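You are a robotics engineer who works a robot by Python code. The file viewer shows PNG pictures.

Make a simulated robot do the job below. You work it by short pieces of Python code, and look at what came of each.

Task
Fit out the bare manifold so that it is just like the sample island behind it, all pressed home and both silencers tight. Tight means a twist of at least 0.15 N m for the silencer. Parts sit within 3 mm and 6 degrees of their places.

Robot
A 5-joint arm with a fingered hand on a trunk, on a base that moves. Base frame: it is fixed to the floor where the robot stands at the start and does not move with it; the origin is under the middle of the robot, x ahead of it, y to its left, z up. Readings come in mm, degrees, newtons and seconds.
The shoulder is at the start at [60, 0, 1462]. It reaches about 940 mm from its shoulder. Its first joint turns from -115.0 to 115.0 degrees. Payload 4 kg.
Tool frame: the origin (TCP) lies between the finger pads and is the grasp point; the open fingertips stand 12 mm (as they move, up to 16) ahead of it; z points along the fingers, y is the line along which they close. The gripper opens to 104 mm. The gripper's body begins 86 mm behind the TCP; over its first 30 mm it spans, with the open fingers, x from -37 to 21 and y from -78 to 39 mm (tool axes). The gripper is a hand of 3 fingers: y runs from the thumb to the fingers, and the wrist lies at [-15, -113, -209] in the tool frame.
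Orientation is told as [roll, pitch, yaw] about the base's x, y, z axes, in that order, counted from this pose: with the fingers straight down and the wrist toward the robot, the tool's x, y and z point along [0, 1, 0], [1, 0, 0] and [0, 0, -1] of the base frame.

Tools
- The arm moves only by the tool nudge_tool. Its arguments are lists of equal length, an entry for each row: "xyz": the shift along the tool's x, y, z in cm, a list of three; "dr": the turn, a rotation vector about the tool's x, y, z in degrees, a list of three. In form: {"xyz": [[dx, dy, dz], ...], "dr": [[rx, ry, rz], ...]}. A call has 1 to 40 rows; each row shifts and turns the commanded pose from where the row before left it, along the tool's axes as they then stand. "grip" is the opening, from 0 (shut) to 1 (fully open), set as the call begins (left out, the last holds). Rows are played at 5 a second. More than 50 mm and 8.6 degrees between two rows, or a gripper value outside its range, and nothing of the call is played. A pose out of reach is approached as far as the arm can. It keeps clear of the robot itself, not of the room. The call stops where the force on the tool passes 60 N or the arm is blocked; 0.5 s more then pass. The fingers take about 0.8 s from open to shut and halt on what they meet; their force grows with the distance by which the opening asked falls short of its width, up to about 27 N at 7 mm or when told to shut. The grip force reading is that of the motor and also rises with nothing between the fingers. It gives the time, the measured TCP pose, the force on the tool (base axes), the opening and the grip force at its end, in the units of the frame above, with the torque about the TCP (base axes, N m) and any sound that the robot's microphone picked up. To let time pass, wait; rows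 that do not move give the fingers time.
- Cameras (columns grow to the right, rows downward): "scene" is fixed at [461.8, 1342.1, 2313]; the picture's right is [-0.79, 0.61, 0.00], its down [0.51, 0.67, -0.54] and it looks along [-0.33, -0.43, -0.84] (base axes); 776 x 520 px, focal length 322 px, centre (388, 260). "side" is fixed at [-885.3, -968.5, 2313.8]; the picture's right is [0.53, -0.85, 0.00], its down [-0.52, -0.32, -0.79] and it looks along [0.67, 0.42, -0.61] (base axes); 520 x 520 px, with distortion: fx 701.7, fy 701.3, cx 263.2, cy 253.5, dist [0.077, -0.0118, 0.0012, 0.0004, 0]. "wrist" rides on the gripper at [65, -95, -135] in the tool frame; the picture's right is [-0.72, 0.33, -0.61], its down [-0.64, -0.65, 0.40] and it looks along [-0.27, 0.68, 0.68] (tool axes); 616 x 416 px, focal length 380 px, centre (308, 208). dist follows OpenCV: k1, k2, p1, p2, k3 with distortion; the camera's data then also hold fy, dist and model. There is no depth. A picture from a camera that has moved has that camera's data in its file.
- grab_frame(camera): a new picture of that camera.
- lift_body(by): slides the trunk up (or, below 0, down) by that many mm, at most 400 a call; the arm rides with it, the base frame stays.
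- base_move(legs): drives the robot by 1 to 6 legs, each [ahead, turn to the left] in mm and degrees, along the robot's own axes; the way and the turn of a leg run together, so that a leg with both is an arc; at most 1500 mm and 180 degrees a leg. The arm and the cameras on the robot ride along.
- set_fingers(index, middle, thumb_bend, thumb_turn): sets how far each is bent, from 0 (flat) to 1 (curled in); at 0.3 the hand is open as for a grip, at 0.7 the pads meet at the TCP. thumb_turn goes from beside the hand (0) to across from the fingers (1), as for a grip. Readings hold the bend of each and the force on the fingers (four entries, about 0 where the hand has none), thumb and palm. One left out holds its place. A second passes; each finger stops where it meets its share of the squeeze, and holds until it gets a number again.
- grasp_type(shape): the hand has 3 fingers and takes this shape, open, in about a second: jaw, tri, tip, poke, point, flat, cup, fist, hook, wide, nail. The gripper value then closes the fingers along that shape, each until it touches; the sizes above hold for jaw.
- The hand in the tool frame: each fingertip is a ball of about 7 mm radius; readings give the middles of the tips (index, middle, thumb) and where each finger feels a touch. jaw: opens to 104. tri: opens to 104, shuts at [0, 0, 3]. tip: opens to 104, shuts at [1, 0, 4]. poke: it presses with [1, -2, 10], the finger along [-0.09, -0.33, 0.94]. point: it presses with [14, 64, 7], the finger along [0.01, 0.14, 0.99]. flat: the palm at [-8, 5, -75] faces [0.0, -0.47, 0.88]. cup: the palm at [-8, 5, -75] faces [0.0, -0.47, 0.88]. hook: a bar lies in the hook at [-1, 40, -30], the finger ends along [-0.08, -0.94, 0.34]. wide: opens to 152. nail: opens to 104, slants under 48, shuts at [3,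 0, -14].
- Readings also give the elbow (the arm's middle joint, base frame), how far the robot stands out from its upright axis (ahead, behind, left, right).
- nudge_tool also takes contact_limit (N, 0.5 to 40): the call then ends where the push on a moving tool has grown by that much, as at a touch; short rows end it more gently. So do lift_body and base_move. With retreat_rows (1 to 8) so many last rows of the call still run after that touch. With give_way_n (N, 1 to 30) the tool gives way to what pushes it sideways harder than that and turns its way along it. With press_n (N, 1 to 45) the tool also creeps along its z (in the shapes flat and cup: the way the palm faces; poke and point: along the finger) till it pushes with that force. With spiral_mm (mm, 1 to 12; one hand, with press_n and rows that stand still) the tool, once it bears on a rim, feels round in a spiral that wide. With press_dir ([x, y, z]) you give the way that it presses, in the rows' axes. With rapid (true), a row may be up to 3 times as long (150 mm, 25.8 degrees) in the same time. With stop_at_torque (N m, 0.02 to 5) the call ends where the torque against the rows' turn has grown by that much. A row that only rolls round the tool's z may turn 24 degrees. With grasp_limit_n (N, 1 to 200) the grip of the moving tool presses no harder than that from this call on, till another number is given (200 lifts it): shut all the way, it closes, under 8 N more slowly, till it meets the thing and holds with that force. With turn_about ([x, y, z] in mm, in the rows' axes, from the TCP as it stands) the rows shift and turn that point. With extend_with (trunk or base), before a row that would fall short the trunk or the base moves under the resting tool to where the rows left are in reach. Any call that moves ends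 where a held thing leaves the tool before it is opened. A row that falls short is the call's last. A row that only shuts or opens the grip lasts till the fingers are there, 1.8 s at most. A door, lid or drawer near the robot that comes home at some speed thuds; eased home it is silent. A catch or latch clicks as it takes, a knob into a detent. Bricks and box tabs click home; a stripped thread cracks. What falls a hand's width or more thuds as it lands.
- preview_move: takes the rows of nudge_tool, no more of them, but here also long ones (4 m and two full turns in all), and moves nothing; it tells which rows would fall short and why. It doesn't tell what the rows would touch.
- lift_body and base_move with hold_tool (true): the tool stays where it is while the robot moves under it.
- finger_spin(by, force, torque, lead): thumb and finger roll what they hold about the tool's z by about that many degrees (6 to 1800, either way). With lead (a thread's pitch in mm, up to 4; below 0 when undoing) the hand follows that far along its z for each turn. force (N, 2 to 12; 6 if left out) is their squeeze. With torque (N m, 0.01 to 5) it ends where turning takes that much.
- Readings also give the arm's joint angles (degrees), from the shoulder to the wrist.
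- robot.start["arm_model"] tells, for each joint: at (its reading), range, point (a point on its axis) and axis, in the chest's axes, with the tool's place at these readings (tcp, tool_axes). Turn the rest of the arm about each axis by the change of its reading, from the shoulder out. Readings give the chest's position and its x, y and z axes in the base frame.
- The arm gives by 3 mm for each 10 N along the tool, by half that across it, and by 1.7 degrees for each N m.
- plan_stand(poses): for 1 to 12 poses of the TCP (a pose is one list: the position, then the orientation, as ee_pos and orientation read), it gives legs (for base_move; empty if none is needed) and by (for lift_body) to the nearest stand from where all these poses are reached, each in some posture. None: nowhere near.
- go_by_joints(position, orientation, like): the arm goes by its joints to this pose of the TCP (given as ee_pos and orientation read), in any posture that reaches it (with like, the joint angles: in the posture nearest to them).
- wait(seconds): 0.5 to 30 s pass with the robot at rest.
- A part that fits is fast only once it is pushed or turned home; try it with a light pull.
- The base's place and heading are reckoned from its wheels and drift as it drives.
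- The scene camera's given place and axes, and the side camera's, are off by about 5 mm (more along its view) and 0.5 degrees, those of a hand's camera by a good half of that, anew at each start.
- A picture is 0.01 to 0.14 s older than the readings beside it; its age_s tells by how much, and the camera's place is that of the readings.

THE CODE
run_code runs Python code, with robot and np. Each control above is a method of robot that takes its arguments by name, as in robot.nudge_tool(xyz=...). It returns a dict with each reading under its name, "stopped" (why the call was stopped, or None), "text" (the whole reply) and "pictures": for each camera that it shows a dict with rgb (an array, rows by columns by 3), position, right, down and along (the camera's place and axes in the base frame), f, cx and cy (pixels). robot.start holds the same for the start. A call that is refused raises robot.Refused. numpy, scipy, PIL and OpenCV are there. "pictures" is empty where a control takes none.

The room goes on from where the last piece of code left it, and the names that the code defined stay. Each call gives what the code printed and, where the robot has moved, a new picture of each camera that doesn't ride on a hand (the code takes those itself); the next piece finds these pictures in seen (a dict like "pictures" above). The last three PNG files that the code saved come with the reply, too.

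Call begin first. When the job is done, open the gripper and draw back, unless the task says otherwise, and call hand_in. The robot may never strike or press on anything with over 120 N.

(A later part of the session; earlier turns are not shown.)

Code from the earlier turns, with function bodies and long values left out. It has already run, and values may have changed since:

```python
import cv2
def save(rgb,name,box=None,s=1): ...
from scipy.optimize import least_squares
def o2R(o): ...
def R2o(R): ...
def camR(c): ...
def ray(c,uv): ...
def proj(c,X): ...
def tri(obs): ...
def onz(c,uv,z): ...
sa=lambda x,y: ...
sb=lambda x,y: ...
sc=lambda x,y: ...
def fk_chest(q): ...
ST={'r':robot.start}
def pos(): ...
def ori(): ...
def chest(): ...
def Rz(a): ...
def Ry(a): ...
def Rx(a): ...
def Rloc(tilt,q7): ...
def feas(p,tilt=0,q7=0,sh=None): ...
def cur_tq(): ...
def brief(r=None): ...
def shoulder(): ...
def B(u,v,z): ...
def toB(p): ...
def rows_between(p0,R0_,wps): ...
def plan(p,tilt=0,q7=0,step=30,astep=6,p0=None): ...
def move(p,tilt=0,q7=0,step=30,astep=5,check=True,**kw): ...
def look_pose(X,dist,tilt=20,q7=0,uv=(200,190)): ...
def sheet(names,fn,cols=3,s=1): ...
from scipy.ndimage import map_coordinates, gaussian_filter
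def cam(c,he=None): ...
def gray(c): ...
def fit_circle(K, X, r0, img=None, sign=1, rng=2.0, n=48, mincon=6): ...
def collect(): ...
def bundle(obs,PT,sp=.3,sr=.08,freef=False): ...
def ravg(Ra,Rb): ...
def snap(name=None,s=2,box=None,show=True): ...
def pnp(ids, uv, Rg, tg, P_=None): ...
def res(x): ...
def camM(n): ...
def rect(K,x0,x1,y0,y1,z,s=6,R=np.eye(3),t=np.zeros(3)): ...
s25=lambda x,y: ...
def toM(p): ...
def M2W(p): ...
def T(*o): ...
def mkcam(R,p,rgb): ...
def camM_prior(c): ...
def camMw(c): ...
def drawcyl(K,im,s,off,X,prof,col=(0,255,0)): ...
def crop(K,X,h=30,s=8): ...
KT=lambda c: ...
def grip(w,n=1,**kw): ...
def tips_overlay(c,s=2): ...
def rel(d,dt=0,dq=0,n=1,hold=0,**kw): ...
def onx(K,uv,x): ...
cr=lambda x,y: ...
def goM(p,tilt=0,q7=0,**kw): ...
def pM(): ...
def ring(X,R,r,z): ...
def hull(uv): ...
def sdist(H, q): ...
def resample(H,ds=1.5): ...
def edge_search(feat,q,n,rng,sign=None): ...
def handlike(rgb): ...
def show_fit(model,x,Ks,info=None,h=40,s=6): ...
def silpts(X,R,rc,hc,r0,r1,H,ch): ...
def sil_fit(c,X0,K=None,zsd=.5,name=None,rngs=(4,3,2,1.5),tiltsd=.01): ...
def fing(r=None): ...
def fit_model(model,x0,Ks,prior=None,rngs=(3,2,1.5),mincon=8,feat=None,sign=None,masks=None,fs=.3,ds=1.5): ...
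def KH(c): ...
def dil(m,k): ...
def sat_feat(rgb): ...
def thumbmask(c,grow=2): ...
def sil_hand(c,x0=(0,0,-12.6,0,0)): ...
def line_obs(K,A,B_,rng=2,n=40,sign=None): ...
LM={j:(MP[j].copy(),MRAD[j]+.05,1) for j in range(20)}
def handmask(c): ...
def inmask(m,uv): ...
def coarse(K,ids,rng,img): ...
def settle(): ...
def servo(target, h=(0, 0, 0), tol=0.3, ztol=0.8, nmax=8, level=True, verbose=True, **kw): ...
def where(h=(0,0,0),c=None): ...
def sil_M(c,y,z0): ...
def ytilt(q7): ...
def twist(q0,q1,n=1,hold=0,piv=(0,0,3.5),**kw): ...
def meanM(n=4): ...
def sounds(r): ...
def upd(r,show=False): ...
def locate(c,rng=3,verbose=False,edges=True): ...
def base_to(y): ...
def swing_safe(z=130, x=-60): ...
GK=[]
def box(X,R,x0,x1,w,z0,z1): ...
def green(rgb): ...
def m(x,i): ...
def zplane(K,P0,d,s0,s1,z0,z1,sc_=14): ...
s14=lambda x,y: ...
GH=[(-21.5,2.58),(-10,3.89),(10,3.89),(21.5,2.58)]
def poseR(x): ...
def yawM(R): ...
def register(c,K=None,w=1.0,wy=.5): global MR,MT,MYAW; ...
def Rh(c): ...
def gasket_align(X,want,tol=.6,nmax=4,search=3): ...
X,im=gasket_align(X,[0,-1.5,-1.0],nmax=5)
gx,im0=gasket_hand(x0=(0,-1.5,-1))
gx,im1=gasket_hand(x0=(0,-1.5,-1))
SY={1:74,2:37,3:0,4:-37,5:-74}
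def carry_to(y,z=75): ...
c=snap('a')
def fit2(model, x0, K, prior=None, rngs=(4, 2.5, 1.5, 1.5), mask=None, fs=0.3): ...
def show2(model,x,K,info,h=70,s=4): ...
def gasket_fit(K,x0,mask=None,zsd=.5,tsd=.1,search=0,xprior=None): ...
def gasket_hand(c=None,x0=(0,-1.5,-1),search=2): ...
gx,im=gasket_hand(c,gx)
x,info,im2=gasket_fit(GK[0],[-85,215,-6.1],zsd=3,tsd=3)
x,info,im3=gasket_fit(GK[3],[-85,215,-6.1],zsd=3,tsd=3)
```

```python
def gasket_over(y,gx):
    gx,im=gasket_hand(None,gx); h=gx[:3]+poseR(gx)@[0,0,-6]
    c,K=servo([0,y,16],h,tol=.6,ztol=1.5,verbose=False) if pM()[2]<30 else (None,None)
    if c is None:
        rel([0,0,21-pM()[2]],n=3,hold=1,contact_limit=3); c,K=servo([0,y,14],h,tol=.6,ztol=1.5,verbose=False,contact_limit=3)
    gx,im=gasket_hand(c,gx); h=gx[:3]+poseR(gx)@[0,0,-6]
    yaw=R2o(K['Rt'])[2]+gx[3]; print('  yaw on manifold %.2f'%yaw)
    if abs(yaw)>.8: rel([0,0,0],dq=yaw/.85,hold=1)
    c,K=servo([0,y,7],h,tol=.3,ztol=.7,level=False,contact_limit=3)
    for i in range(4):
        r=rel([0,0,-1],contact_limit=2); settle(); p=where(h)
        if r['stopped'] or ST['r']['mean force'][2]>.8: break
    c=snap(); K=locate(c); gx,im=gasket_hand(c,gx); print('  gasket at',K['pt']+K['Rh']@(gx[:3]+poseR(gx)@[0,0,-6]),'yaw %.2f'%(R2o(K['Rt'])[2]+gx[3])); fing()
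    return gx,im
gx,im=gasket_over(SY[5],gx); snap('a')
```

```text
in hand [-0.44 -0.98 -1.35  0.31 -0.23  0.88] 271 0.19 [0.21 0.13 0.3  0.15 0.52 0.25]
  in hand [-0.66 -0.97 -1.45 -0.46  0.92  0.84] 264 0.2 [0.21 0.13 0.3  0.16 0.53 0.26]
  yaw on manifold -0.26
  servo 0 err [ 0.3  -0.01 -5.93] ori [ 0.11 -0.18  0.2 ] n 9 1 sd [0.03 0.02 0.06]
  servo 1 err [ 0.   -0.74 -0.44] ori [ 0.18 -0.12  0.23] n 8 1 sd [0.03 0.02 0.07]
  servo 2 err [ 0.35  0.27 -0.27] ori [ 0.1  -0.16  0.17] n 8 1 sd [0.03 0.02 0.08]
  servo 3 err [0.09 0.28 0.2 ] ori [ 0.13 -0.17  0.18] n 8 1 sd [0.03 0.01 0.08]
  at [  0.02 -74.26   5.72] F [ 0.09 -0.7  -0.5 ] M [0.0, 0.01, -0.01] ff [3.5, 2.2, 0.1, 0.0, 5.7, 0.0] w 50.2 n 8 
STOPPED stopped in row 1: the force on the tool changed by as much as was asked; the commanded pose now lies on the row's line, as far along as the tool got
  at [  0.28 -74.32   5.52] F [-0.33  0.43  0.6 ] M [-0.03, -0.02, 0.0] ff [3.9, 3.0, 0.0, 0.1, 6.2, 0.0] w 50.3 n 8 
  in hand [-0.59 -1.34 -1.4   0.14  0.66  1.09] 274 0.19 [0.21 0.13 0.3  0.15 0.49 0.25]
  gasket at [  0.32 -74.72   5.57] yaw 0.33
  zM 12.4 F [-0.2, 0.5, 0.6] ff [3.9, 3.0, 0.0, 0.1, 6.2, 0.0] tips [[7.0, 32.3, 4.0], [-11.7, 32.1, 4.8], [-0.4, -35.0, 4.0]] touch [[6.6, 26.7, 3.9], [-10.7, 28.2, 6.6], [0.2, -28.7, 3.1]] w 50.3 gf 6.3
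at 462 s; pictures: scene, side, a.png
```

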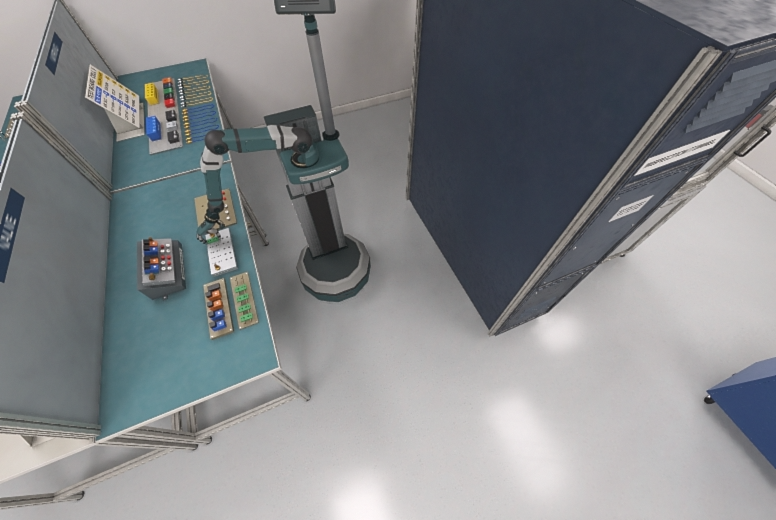

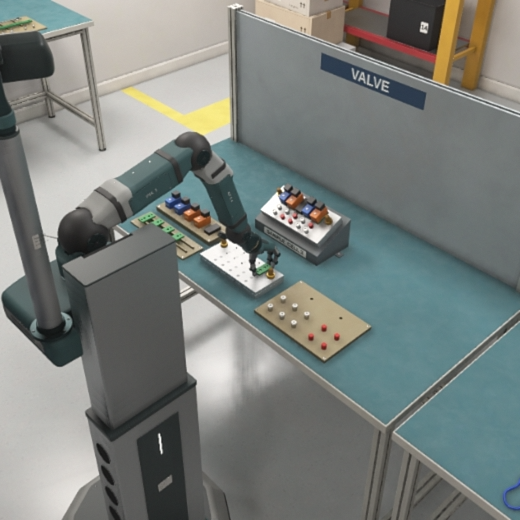

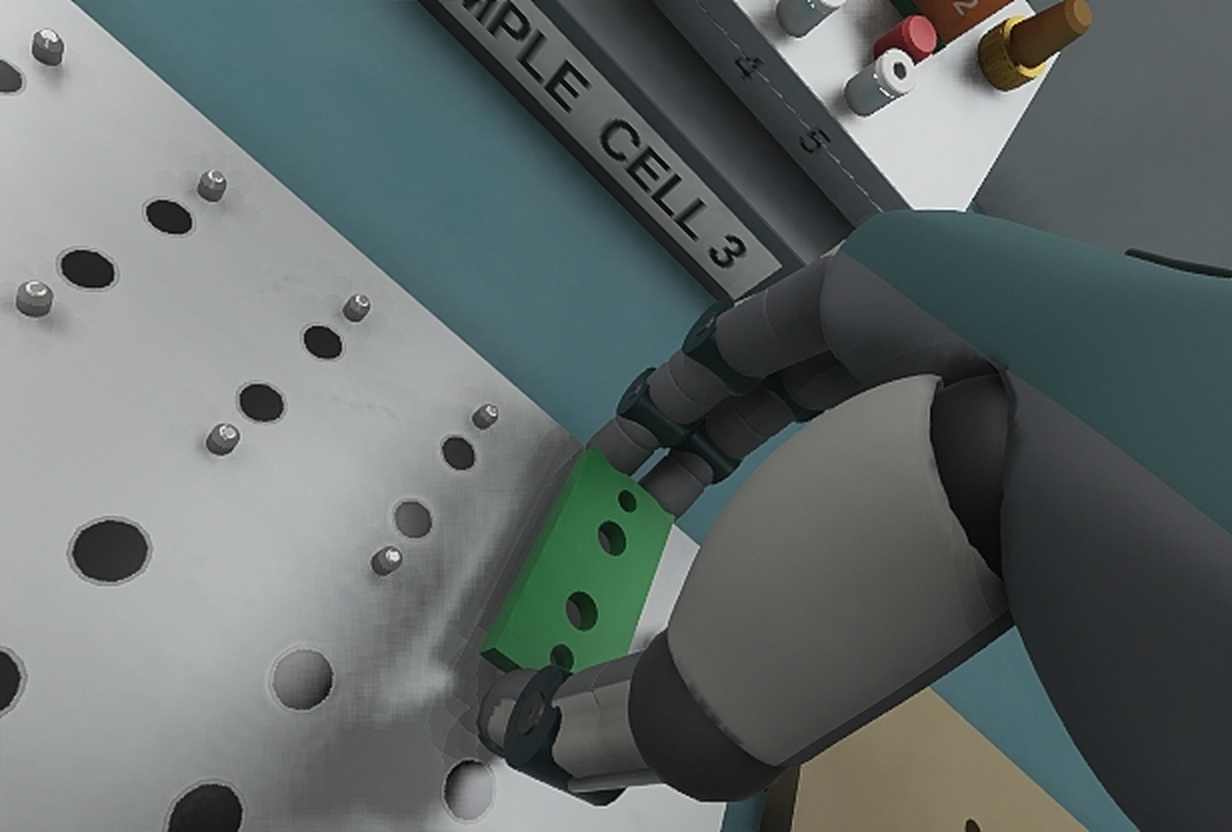

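```python
rel([-.2,.7,0.2],hold=1); c=snap(); K=locate(c); gx,im=gasket_hand(c,gx); print('  gasket at',K['pt']+K['Rh']@(gx[:3]+poseR(gx)@[0,0,-6]))
def gasket_check(y,c=None,z0=6):
    c=c or snap(); K=locate(c); x,info,im=gasket_fit(K,[0,y,z0],handmask(c),zsd=3,tsd=3,search=2); print('  gasket on manifold',x,info['mad'],info['sd']); return x,im
grip(58,3); fing(); grip(68,2); rel([0,0,25],n=3,hold=1)
c=snap('a'); x,im=gasket_check(SY[5],c); save(im,'b.png')
```

```text
in hand [-0.52 -1.36 -1.43  0.22  0.74  1.13] 274 0.2 [0.21 0.13 0.3  0.15 0.49 0.24]
  gasket at [ -0.21 -74.58   5.58]
  zM 12.5 F [-0.6, -0.1, 0.6] ff [0.0, 0.6, 0.0, 0.1, 0.0, 0.0] tips [[6.6, 34.4, 3.9], [-11.2, 35.6, 4.2], [0.1, -38.9, 2.9]] touch [None, [-7.6, 35.8, 13.3], None] w 57.3 gf 0.0
  gasket on manifold [ -0.16 -74.03   5.07   0.3    0.34  -0.21] 0.11 [0.23 0.16 0.44 0.16 0.58 0.36]
at 466 s; pictures: scene, side, a.png, b.png
```

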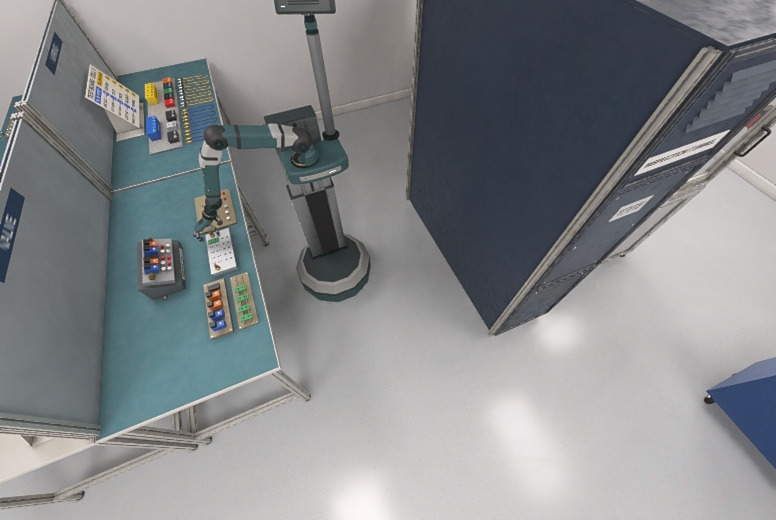

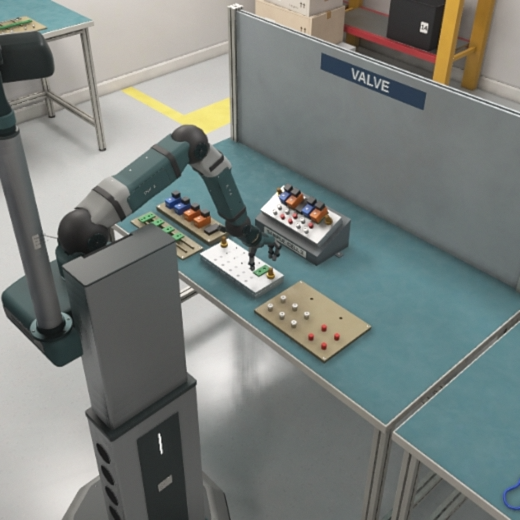

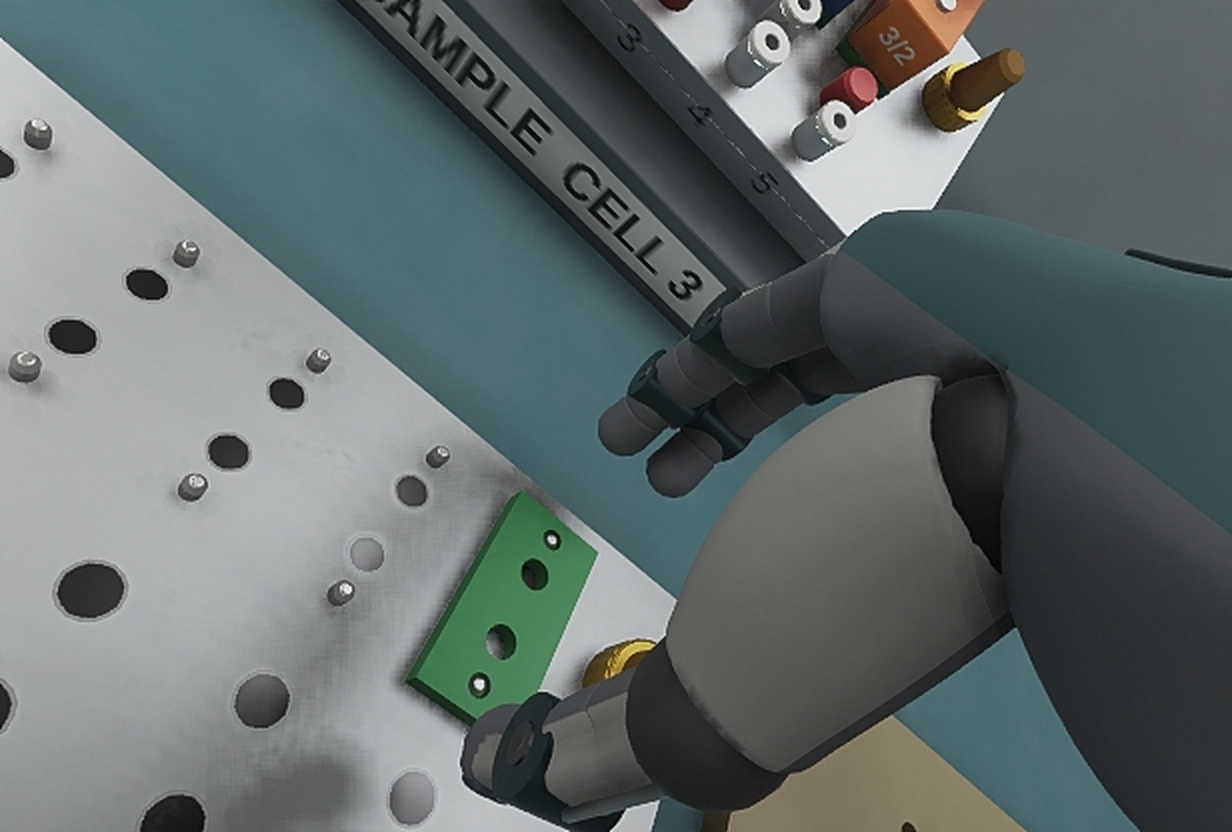

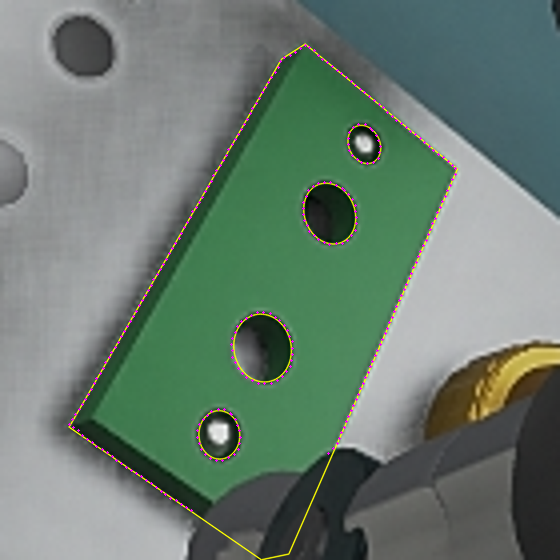

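```python
def cover(st):
    for j in (9+st,14+st): LM.pop(j,None)
cover(5)
def pick_gasket(y):
    rel([0,0,80-pM()[2]],n=2); goM([-85,toM(shoulder())[1]+15,80]); base_to(y+1.5-15); grip(74)
    goM([-85,y+1.5,45]); c=snap(); x,info,im=gasket_fit(camM_prior(c),[-85,y,-6.2],handmask(c),search=12); print('  found',x,info['mad'],info['n'],'hand yaw %.2f'%yawM(c['R']))
    assert info['mad']<.3 and info['n']>150 and abs(x[3]-yawM(c['R']))<2.5
    X=np.r_[x[:2],-6.2]
    X,im=gasket_align(X,[0,-1.5,-20],tol=1.2,nmax=2)
    X,im=gasket_align(X,[0,-1.5,-1.3],nmax=5)
    grip(0,4,grasp_limit_n=6); fing()
    rel([0,0,5],n=2,hold=2); fing(); gx,im=gasket_hand()
    assert 48<ST['r']['gripper_width']<54 and abs(gx[5])<3
    return gx,im
def place_gasket(st,gx):
    y=SY[st]
    c,K=carry_to(y+1); fing()
    goM([1,y+1,35],step=15); settle()
    gx,im=gasket_over(y,gx)
    c=snap(); K=locate(c); p=K['pt']+K['Rh']@(gx[:3]+poseR(gx)@[0,0,-6]); e=np.array([0,y,0])-p; e[2]=.2
    if np.hypot(*e[:2])>.55:
        rel(e*1.2,hold=1); c=snap(); K=locate(c); gx,im=gasket_hand(c,gx); p=K['pt']+K['Rh']@(gx[:3]+poseR(gx)@[0,0,-6]); print('  trimmed to',p)
    assert np.hypot(p[0],p[1]-y)<1 and p[2]<6.5
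    grip(58,3); grip(68,2); rel([0,0,25],n=3,hold=1); cover(st)
    c=snap('a'); x,im=gasket_check(y,c,5.3); return im
gx,im1=pick_gasket(270)
im2=place_gasket(4,gx); save(np.hstack([im1,im2]),'b.png')
```

```text
base: shoulder [-596.99  260.6   452.95] heading 90.14
  found [-86.04 272.1   -6.66  -0.08  -0.01   0.02] 0.11 295 hand yaw -0.31
  align [ -1.69   2.23 -31.63] dyaw 0.22 295 0.11 z -6.64
  align [-0.02 -0.01  0.83] dyaw 0.11 312 0.1 z -6.27
  align [ -0.08   0.01 -17.9 ] dyaw 0.15 311 0.1 z -6.3
  align [-0.08  0.05 -0.11] dyaw 0.17 303 0.11 z -5.7
  zM -4.3 F [-0.6, -0.2, -0.8] ff [3.5, 2.2, 0.0, 0.1, 5.5, 0.0] tips [[5.7, 33.1, 3.8], [-10.6, 33.5, 4.1], [0.2, -33.7, 3.0]] touch [[6.1, 28.2, 4.3], [-11.7, 27.1, 3.9], [-0.2, -27.9, 3.2]] w 51.7 gf 6.1
  zM -0.7 F [-0.2, -0.6, -0.9] ff [3.5, 2.1, 0.0, 0.0, 5.6, 0.1] tips [[5.7, 33.1, 3.8], [-11.0, 33.2, 4.0], [0.2, -33.7, 3.0]] touch [[5.6, 28.0, 4.0], [-10.8, 27.3, 4.1], [0.2, -27.9, 3.2]] w 51.7 gf 6.2
  in hand [-0.14 -1.28 -1.2  -0.82 -0.51 -0.87] 275 0.11 [0.2  0.13 0.28 0.14 0.49 0.25]
base: shoulder [-596.56  -54.45  452.84] heading 90.0
loc n 10 1 rms 0.045 tcpM [  1.02 -38.58  74.42] sd [0.09 0.07 0.07] ori [-0.13 -0.25  0.24] vs read [-2.31 -2.56 -0.48]
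reg [619.43  13.86 889.71] -15.77
  zM 74.6 F [-0.5, -0.9, -0.6] ff [3.6, 2.0, 0.1, 0.0, 5.7, 0.0] tips [[5.7, 33.1, 3.8], [-11.0, 33.2, 4.0], [0.2, -33.7, 3.0]] touch [[6.4, 28.2, 4.4], [-11.0, 28.7, 3.4], [0.2, -27.7, 3.7]] w 51.7 gf 5.8
  in hand [-0.08 -1.31 -1.24 -0.81 -0.27 -0.85] 275 0.16 [0.2  0.13 0.29 0.15 0.52 0.25]
  in hand [-0.03 -1.33 -1.29 -0.81 -0.3  -0.8 ] 275 0.19 [0.2  0.13 0.29 0.15 0.52 0.25]
  yaw on manifold -0.58
  servo 0 err [-0.44  0.44 -7.1 ] ori [-0.06  0.03  0.23] n 9 1 sd [0.03 0.02 0.06]
  servo 1 err [0.6  0.39 0.29] ori [-0.04  0.09  0.22] n 8 1 sd [0.03 0.01 0.08]
  servo 2 err [-0.62 -0.02  0.6 ] ori [0.   0.04 0.25] n 8 1 sd [0.03 0.01 0.08]
  servo 3 err [ 0.18  0.17 -0.03] ori [-0.05  0.03  0.25] n 8 1 sd [0.03 0.02 0.08]
  at [ -0.09 -37.29   5.87] F [-0.31  1.47 -0.2 ] M [0.05, -0.03, 0.02] ff [3.7, 2.1, 0.0, 0.1, 5.6, 0.0] w 51.7 n 8 
  at [ -0.07 -37.28   5.9 ] F [ 0.78 -0.92  0.1 ] M [0.01, -0.01, -0.02] ff [3.5, 2.1, 0.0, 0.1, 5.7, 0.0] w 51.7 n 8 
STOPPED stopped in row 1: the force on the tool changed by as much as was asked; the commanded pose now lies on the row's line, as far along as the tool got
  at [ -0.02 -37.26   5.06] F [ 0.62 -0.35  0.7 ] M [0.0, 0.0, 0.01] ff [3.5, 2.4, 0.1, 0.1, 6.2, 0.1] w 51.7 n 8 
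  in hand [-0.12 -1.29 -1.23 -0.84 -0.62 -0.79] 275 0.13 [0.2  0.13 0.28 0.15 0.49 0.25]
  gasket at [ -0.12 -37.26   5.12] yaw -0.61
  zM 11.5 F [0.5, -0.5, 0.7] ff [3.5, 2.4, 0.1, 0.1, 6.2, 0.1] tips [[5.7, 33.1, 3.8], [-11.0, 33.2, 4.0], [0.2, -33.7, 3.0]] touch [[6.3, 27.6, 4.0], [-9.8, 28.0, 5.7], [1.0, -29.2, 3.4]] w 51.7 gf 6.4
  gasket on manifold [  0.39 -36.91   5.03   0.07   0.23  -0.29] 0.11 [0.25 0.17 0.45 0.17 0.59 0.36]
at 495 s; pictures: scene, side, a.png, b.png
```

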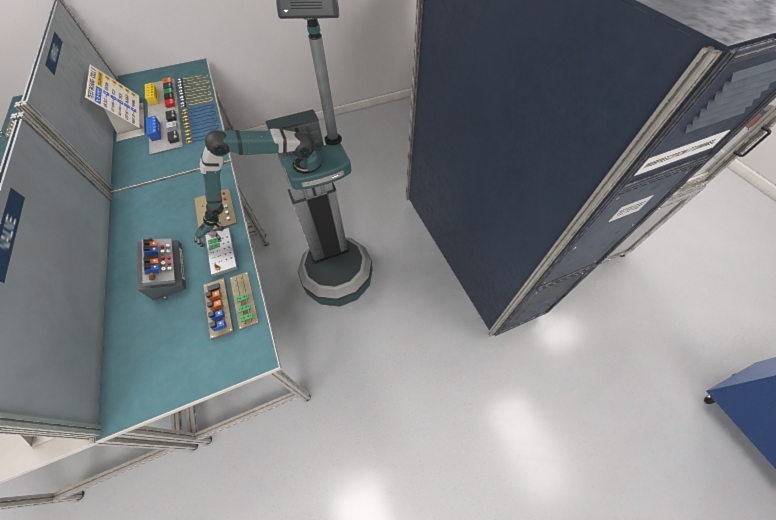

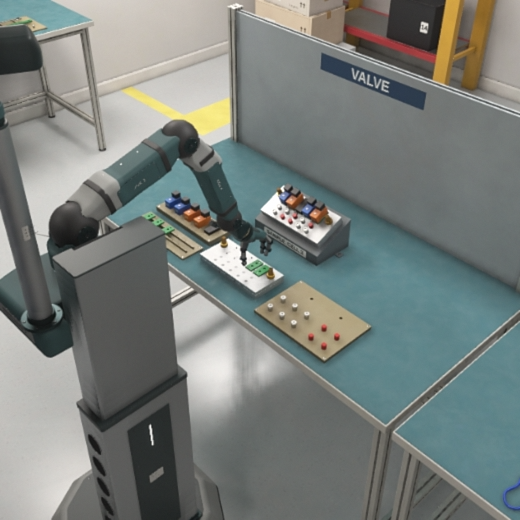

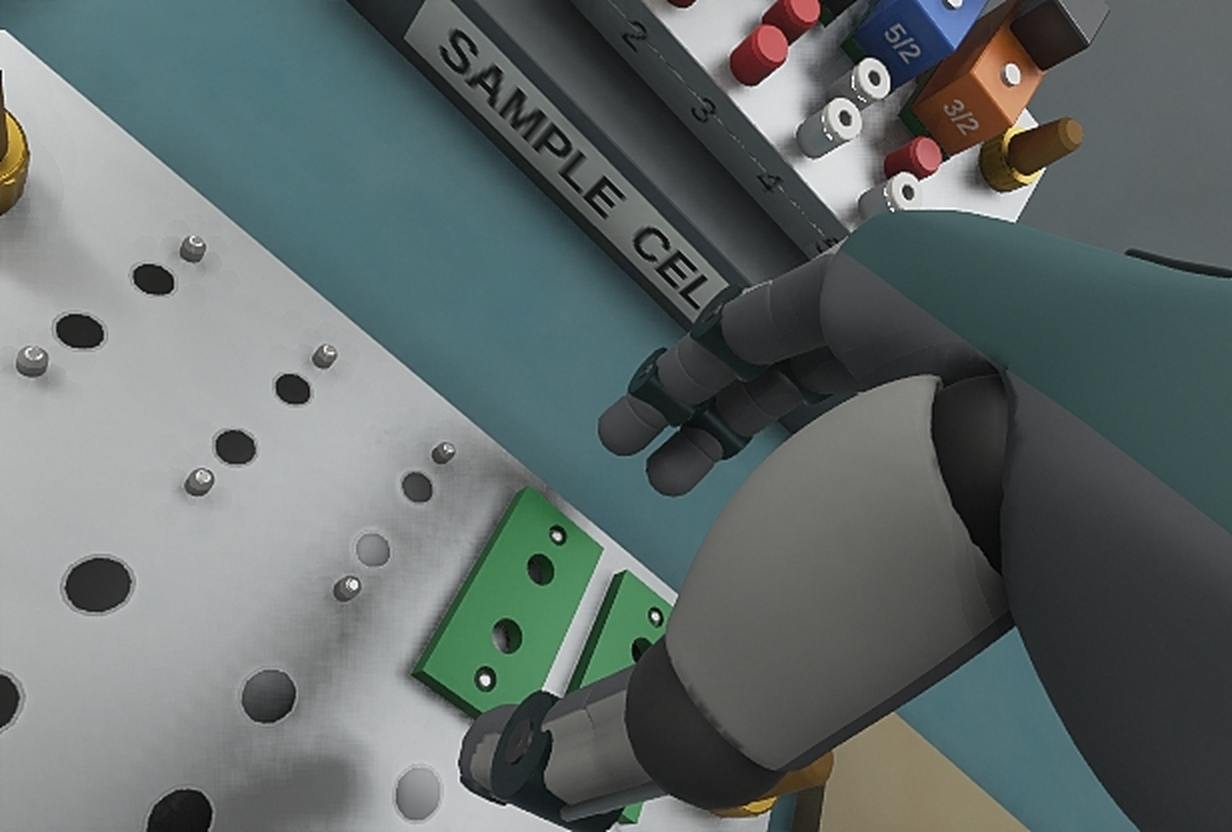

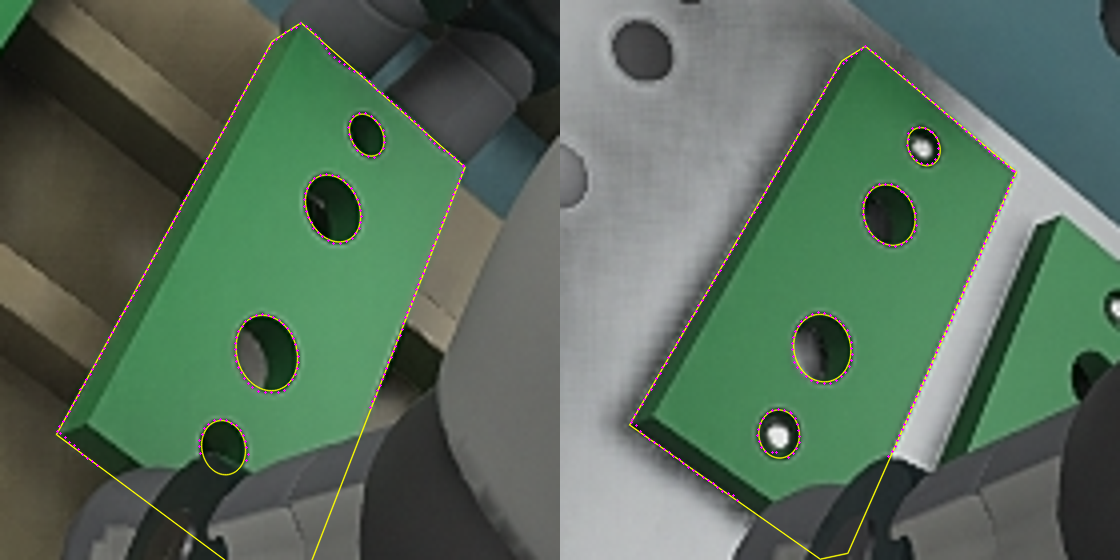

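```python
gx,im1=pick_gasket(325)
im2=place_gasket(3,gx); save(np.hstack([im1,im2]),'b.png')
```

```text
base: shoulder [-595.83  318.36  452.95] heading 90.15
  found [-84.37 325.69  -6.2   -0.33  -0.02  -0.  ] 0.1 294 hand yaw -0.36
  align [ -0.13   1.3  -31.26] dyaw 0.07 294 0.1 z -6.18
  align [-0.81  0.67  0.46] dyaw 0.01 312 0.1 z -5.74
  align [ -0.8    0.66 -18.23] dyaw 0.04 312 0.1 z -5.72
  align [ 0.45 -1.04  0.21] dyaw -0.04 288 0.1 z -5.9
  align [-0.31  0.49  0.36] dyaw 0.03 306 0.11 z -6.33
  align [-0.36  0.44 -0.57] dyaw 0.02 320 0.11 z -6.42
  align [ 0.46  0.09 -0.45] dyaw -0.01 297 0.19 z -6.25
  zM -4.3 F [-0.9, -0.1, -0.3] ff [4.2, 1.8, 0.1, 0.1, 6.0, 0.1] tips [[7.0, 30.2, 3.4], [-10.6, 31.9, 4.4], [-0.4, -36.0, 3.1]] touch [[5.6, 26.2, 3.8], [-10.8, 26.6, 3.5], [0.3, -30.5, 3.2]] w 51.8 gf 5.7
  zM 0.4 F [0.2, -0.5, 0.1] ff [3.9, 2.1, 0.0, 0.0, 6.0, 0.1] tips [[7.0, 30.2, 3.4], [-10.6, 31.9, 4.4], [-0.4, -36.0, 3.1]] touch [[5.9, 25.4, 4.1], [-10.3, 25.8, 4.1], [-0.5, -29.7, 3.1]] w 51.5 gf 6.1
  in hand [-1.67 -1.48 -1.5   0.61  1.14  0.08] 274 0.2 [0.2  0.13 0.29 0.16 0.48 0.26]
base: shoulder [-593.62  -21.9   452.03] heading 90.3
loc n 8 2 rms 0.074 tcpM [ 0.67  0.49 74.76] sd [0.09 0.08 0.08] ori [ 0.14 -0.11  0.37] vs read [-0.98 -3.66 -0.27]
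reg [617.49  10.6  889.65] -15.89
  zM 74.5 F [-1.0, -0.4, 0.9] ff [3.9, 1.8, 0.1, 0.1, 5.6, 0.0] tips [[7.0, 30.2, 3.4], [-11.4, 32.3, 2.5], [-0.4, -36.0, 3.1]] touch [[5.8, 25.7, 3.8], [-11.4, 26.1, 2.6], [-0.5, -29.5, 2.7]] w 51.3 gf 6.3
  in hand [-1.36 -1.45 -1.3   0.44 -0.36  0.57] 278 0.2 [0.2  0.13 0.29 0.15 0.51 0.25]
  in hand [-1.33 -1.51 -1.39  0.63 -0.22  0.33] 276 0.2 [0.2  0.13 0.29 0.16 0.51 0.26]
  yaw on manifold 1.04
  servo 0 err [ 0.09 -0.54 -7.53] ori [ 0.81  0.15 -0.38] n 6 2 sd [0.03 0.03 0.08]
  servo 1 err [-0.66  0.35 -0.33] ori [ 0.85  0.21 -0.59] n 6 2 sd [0.03 0.02 0.08]
  servo 2 err [0.38 0.44 0.08] ori [ 0.86  0.22 -0.6 ] n 6 2 sd [0.03 0.02 0.08]
  servo 3 err [-0.09 -0.74  0.31] ori [ 0.89  0.2  -0.54] n 6 2 sd [0.03 0.02 0.08]
  servo 4 err [ 0.36  0.34 -0.69] ori [ 0.84  0.21 -0.62] n 6 2 sd [0.03 0.02 0.08]
  servo 5 err [0.23 0.3  0.75] ori [ 0.84  0.22 -0.61] n 6 2 sd [0.03 0.02 0.08]
  servo 6 err [-0.35 -0.63 -0.2 ] ori [ 0.9   0.22 -0.55] n 6 2 sd [0.03 0.02 0.08]
  servo 7 err [-0.03  0.41 -0.09] ori [ 0.87  0.22 -0.61] n 6 2 sd [0.03 0.02 0.08]
  servo did not settle
  at [ 0.2  -0.34  5.82] F [0.26 0.18 0.4 ] M [-0.06, -0.01, -0.02] ff [4.2, 1.5, 0.0, 0.0, 5.7, 0.0] w 51.4 n 6 
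STOPPED stopped in row 1: the force on the tool changed by as much as was asked; the commanded pose now lies on the row's line, as far along as the tool got
  at [ 0.39 -0.38  5.18] F [ 0.82  0.03 -0.7 ] M [-0.02, -0.01, 0.06] ff [4.6, 1.7, 0.0, 0.0, 5.8, 0.1] w 51.2 n 6 
  in hand [-1.42 -1.13 -1.45  0.15 -1.11  0.7 ] 268 0.19 [0.2  0.13 0.29 0.15 0.51 0.25]
  gasket at [ 0.26 -0.09  5.12] yaw -0.46
  zM 11.5 F [0.8, -0.2, -0.7] ff [4.6, 1.7, 0.0, 0.0, 5.8, 0.1] tips [[4.5, 30.5, 3.1], [-9.9, 32.3, 3.9], [1.2, -35.7, 3.1]] touch [[5.8, 26.2, 4.7], [-10.9, 26.5, 4.2], [1.0, -29.0, 2.5]] w 51.2 gf 5.8
  gasket on manifold [ 0.84  0.09  4.93  0.01 -0.1  -0.43] 0.1 [0.24 0.16 0.45 0.16 0.6  0.37]
at 528 s; pictures: scene, side, a.png, b.png
```

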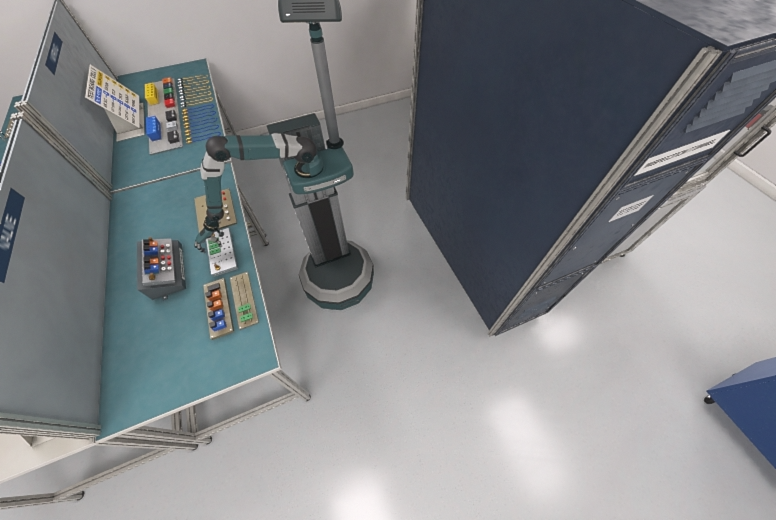

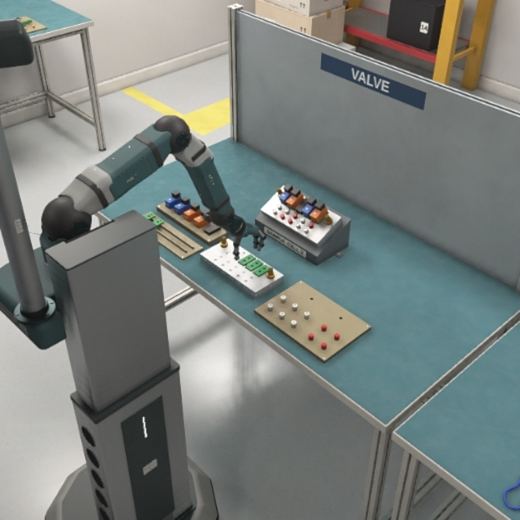

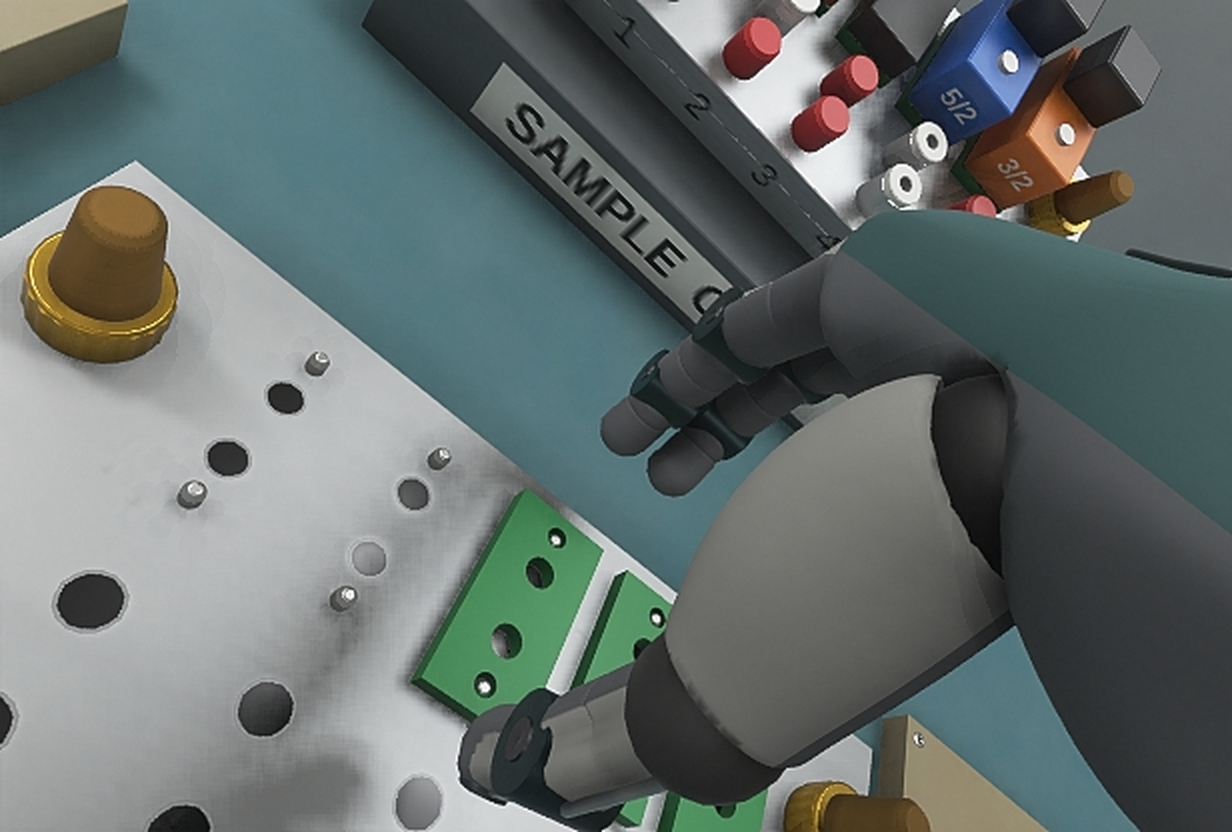

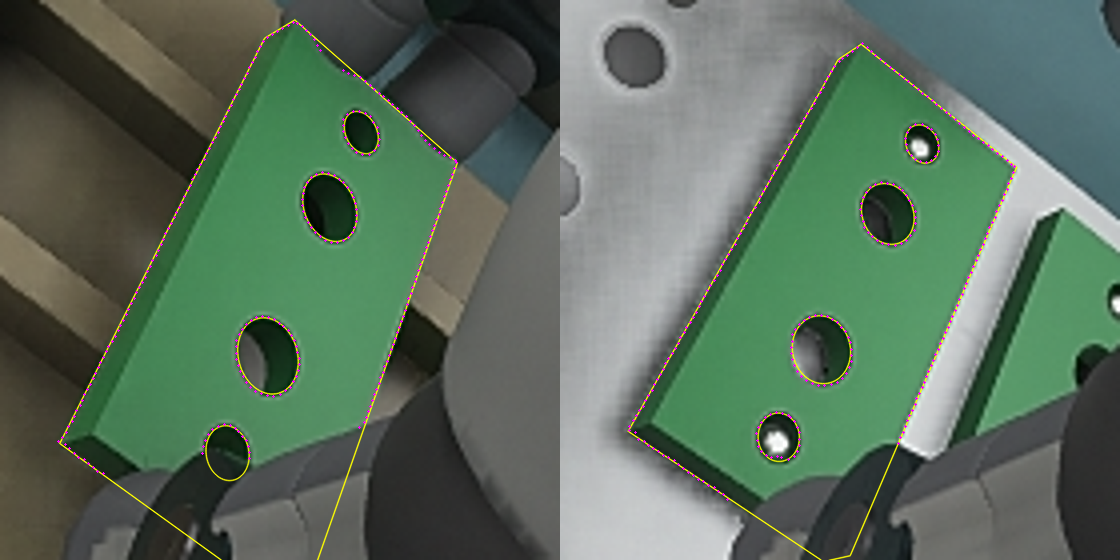

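```python
def servo(target,h=(0,0,0),tol=.3,ztol=.8,nmax=9,level=True,verbose=False,**kw):
    target=np.array(target,float)
    for i in range(nmax):
        c=snap(); K=locate(c); e=target-(K['pt']+K['Rh']@np.array(h,float)); o=R2o(K['Rt'])
        lv=level and (abs(o[0])>.35 or abs(o[1])>.35)
        if verbose: print('  servo',i,'err',e,'ori',o,'n',K['n'],K['ne'],'sd',K['sd'][:3])
        if np.hypot(*e[:2])<tol*(1 if i<5 else 1.4) and abs(e[2])<ztol and not lv: break
        if i==nmax-1: print('  servo did not settle'); break
        if np.linalg.norm(e)>15: raise RuntimeError('servo error too large')
        if abs(e[2])<ztol*.6: e[2]=0
        if np.linalg.norm(e)<1.3: e=e*.65
        rel(e,dt=-o[1] if lv else 0,dq=-o[0]/.6 if lv else 0,hold=1,**kw)
    print('  servo end',i,'err',e,'ori',o,'n',K['n'],K['ne'])
    return c,K
gx,im1=pick_gasket(382)
im2=place_gasket(2,gx); save(np.hstack([im1,im2]),'b.png')
```

```text
base: shoulder [-596.52  377.98  453.01] heading 90.1
  found [-83.4  387.75  -6.35  -0.55  -0.02  -0.01] 0.1 306 hand yaw -1.00
  align [  2.41   4.78 -30.89] dyaw 0.41 306 0.1 z -6.33
  align [-0.27  1.08  0.52] dyaw -0.04 313 0.11 z -6.28
  align [ -0.31   1.09 -18.17] dyaw -0.03 313 0.1 z -6.27
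  align [ 0.52 -0.95 -0.2 ] dyaw -0.11 304 0.11 z -6.02
  align [-0.6  -0.41 -0.14] dyaw -0.05 315 0.11 z -6.59
  align [-0.24  0.46 -0.05] dyaw 0.00 311 0.1 z -6.56
  zM -5.4 F [-0.7, -0.5, -0.1] ff [3.5, 2.4, 0.0, 0.0, 6.0, 0.0] tips [[6.2, 30.7, 4.3], [-10.8, 31.7, 3.7], [-0.3, -36.1, 3.0]] touch [[5.8, 25.6, 2.8], [-10.5, 26.1, 4.4], [-0.7, -29.8, 2.8]] w 51.0 gf 6.0
  zM -0.6 F [0.6, 0.0, 0.1] ff [3.4, 2.1, 0.0, 0.0, 5.7, 0.0] tips [[6.2, 30.7, 4.3], [-10.8, 31.7, 3.7], [-0.3, -36.1, 3.0]] touch [[5.7, 25.8, 4.0], [-10.9, 26.4, 4.8], [-0.5, -30.0, 3.7]] w 51.0 gf 6.0
  in hand [-1.33 -1.06 -1.16  0.66  1.42  0.3 ] 284 0.18 [0.2  0.13 0.28 0.15 0.46 0.26]
base: shoulder [-595.72   12.92  453.18] heading 89.97
loc n 5 2 rms 0.051 tcpM [ 2.27 32.82 74.72] sd [0.1  0.1  0.12] ori [ 0.28 -0.24  0.3 ] vs read [-1.35 -5.98 -0.18]
reg [614.39   5.28 889.62] -16.19
  zM 74.1 F [0.2, 0.8, -0.1] ff [3.4, 2.3, 0.0, 0.1, 5.9, 0.0] tips [[6.2, 30.7, 4.3], [-10.5, 30.8, 4.3], [2.3, -36.4, 2.2]] touch [[6.5, 26.5, 3.5], [-10.7, 25.9, 3.9], [2.0, -29.3, 3.3]] w 50.6 gf 6.1
  in hand [-1.76 -0.6  -1.11  0.35 -2.03  0.72] 285 0.11 [0.19 0.12 0.28 0.14 0.55 0.24]
  servo end 1 err [ 0.4  -0.14  0.33] ori [ 0.12 -0.25  0.78] n 3 2
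  in hand [-1.69 -0.65 -1.25  0.44 -1.73  0.57] 286 0.2 [0.2  0.13 0.29 0.15 0.58 0.26]
  yaw on manifold 1.21
  servo end 3 err [-0.15 -0.03  0.08] ori [ 0.79  0.06 -0.22] n 3 2
  at [ 0.33 37.1   6.03] F [ 0.11 -0.38  0.2 ] M [-0.02, 0.02, 0.0] ff [3.2, 2.2, 0.0, 0.0, 5.5, 0.0] w 51.7 n 3 
  at [ 0.45 37.09  5.22] F [-0.31 -0.72  2.  ] M [0.01, 0.02, 0.03] ff [3.5, 3.0, 0.0, 0.0, 6.0, 0.1] w 51.7 n 3 
STOPPED stopped in row 1: the force on the tool changed by as much as was asked; the commanded pose now lies on the row's line, as far along as the tool got
  at [ 0.55 37.03  5.32] F [-0.18  0.99  1.1 ] M [-0.01, -0.02, -0.01] ff [3.6, 3.0, 0.1, 0.0, 5.9, 0.1] w 51.7 n 3 
  in hand [-2.03 -0.95 -1.38  0.02 -0.05 -0.18] 282 0.18 [0.2  0.13 0.29 0.15 0.5  0.26]
  gasket at [ 0.29 36.91  5.19] yaw -0.16
  zM 12.1 F [0.1, 1.0, 1.1] ff [3.6, 3.0, 0.1, 0.0, 5.9, 0.1] tips [[6.2, 31.2, 3.8], [-11.6, 30.7, 4.1], [0.1, -36.6, 3.6]] touch [[6.3, 25.4, 3.9], [-10.6, 27.3, 5.3], [0.7, -31.0, 3.6]] w 51.7 gf 5.5
  gasket on manifold [ 0.82 36.69  5.01  1.03  0.01 -0.4 ] 0.11 [0.23 0.16 0.45 0.17 0.6  0.37]
at 559 s; pictures: scene, side, a.png, b.png
```

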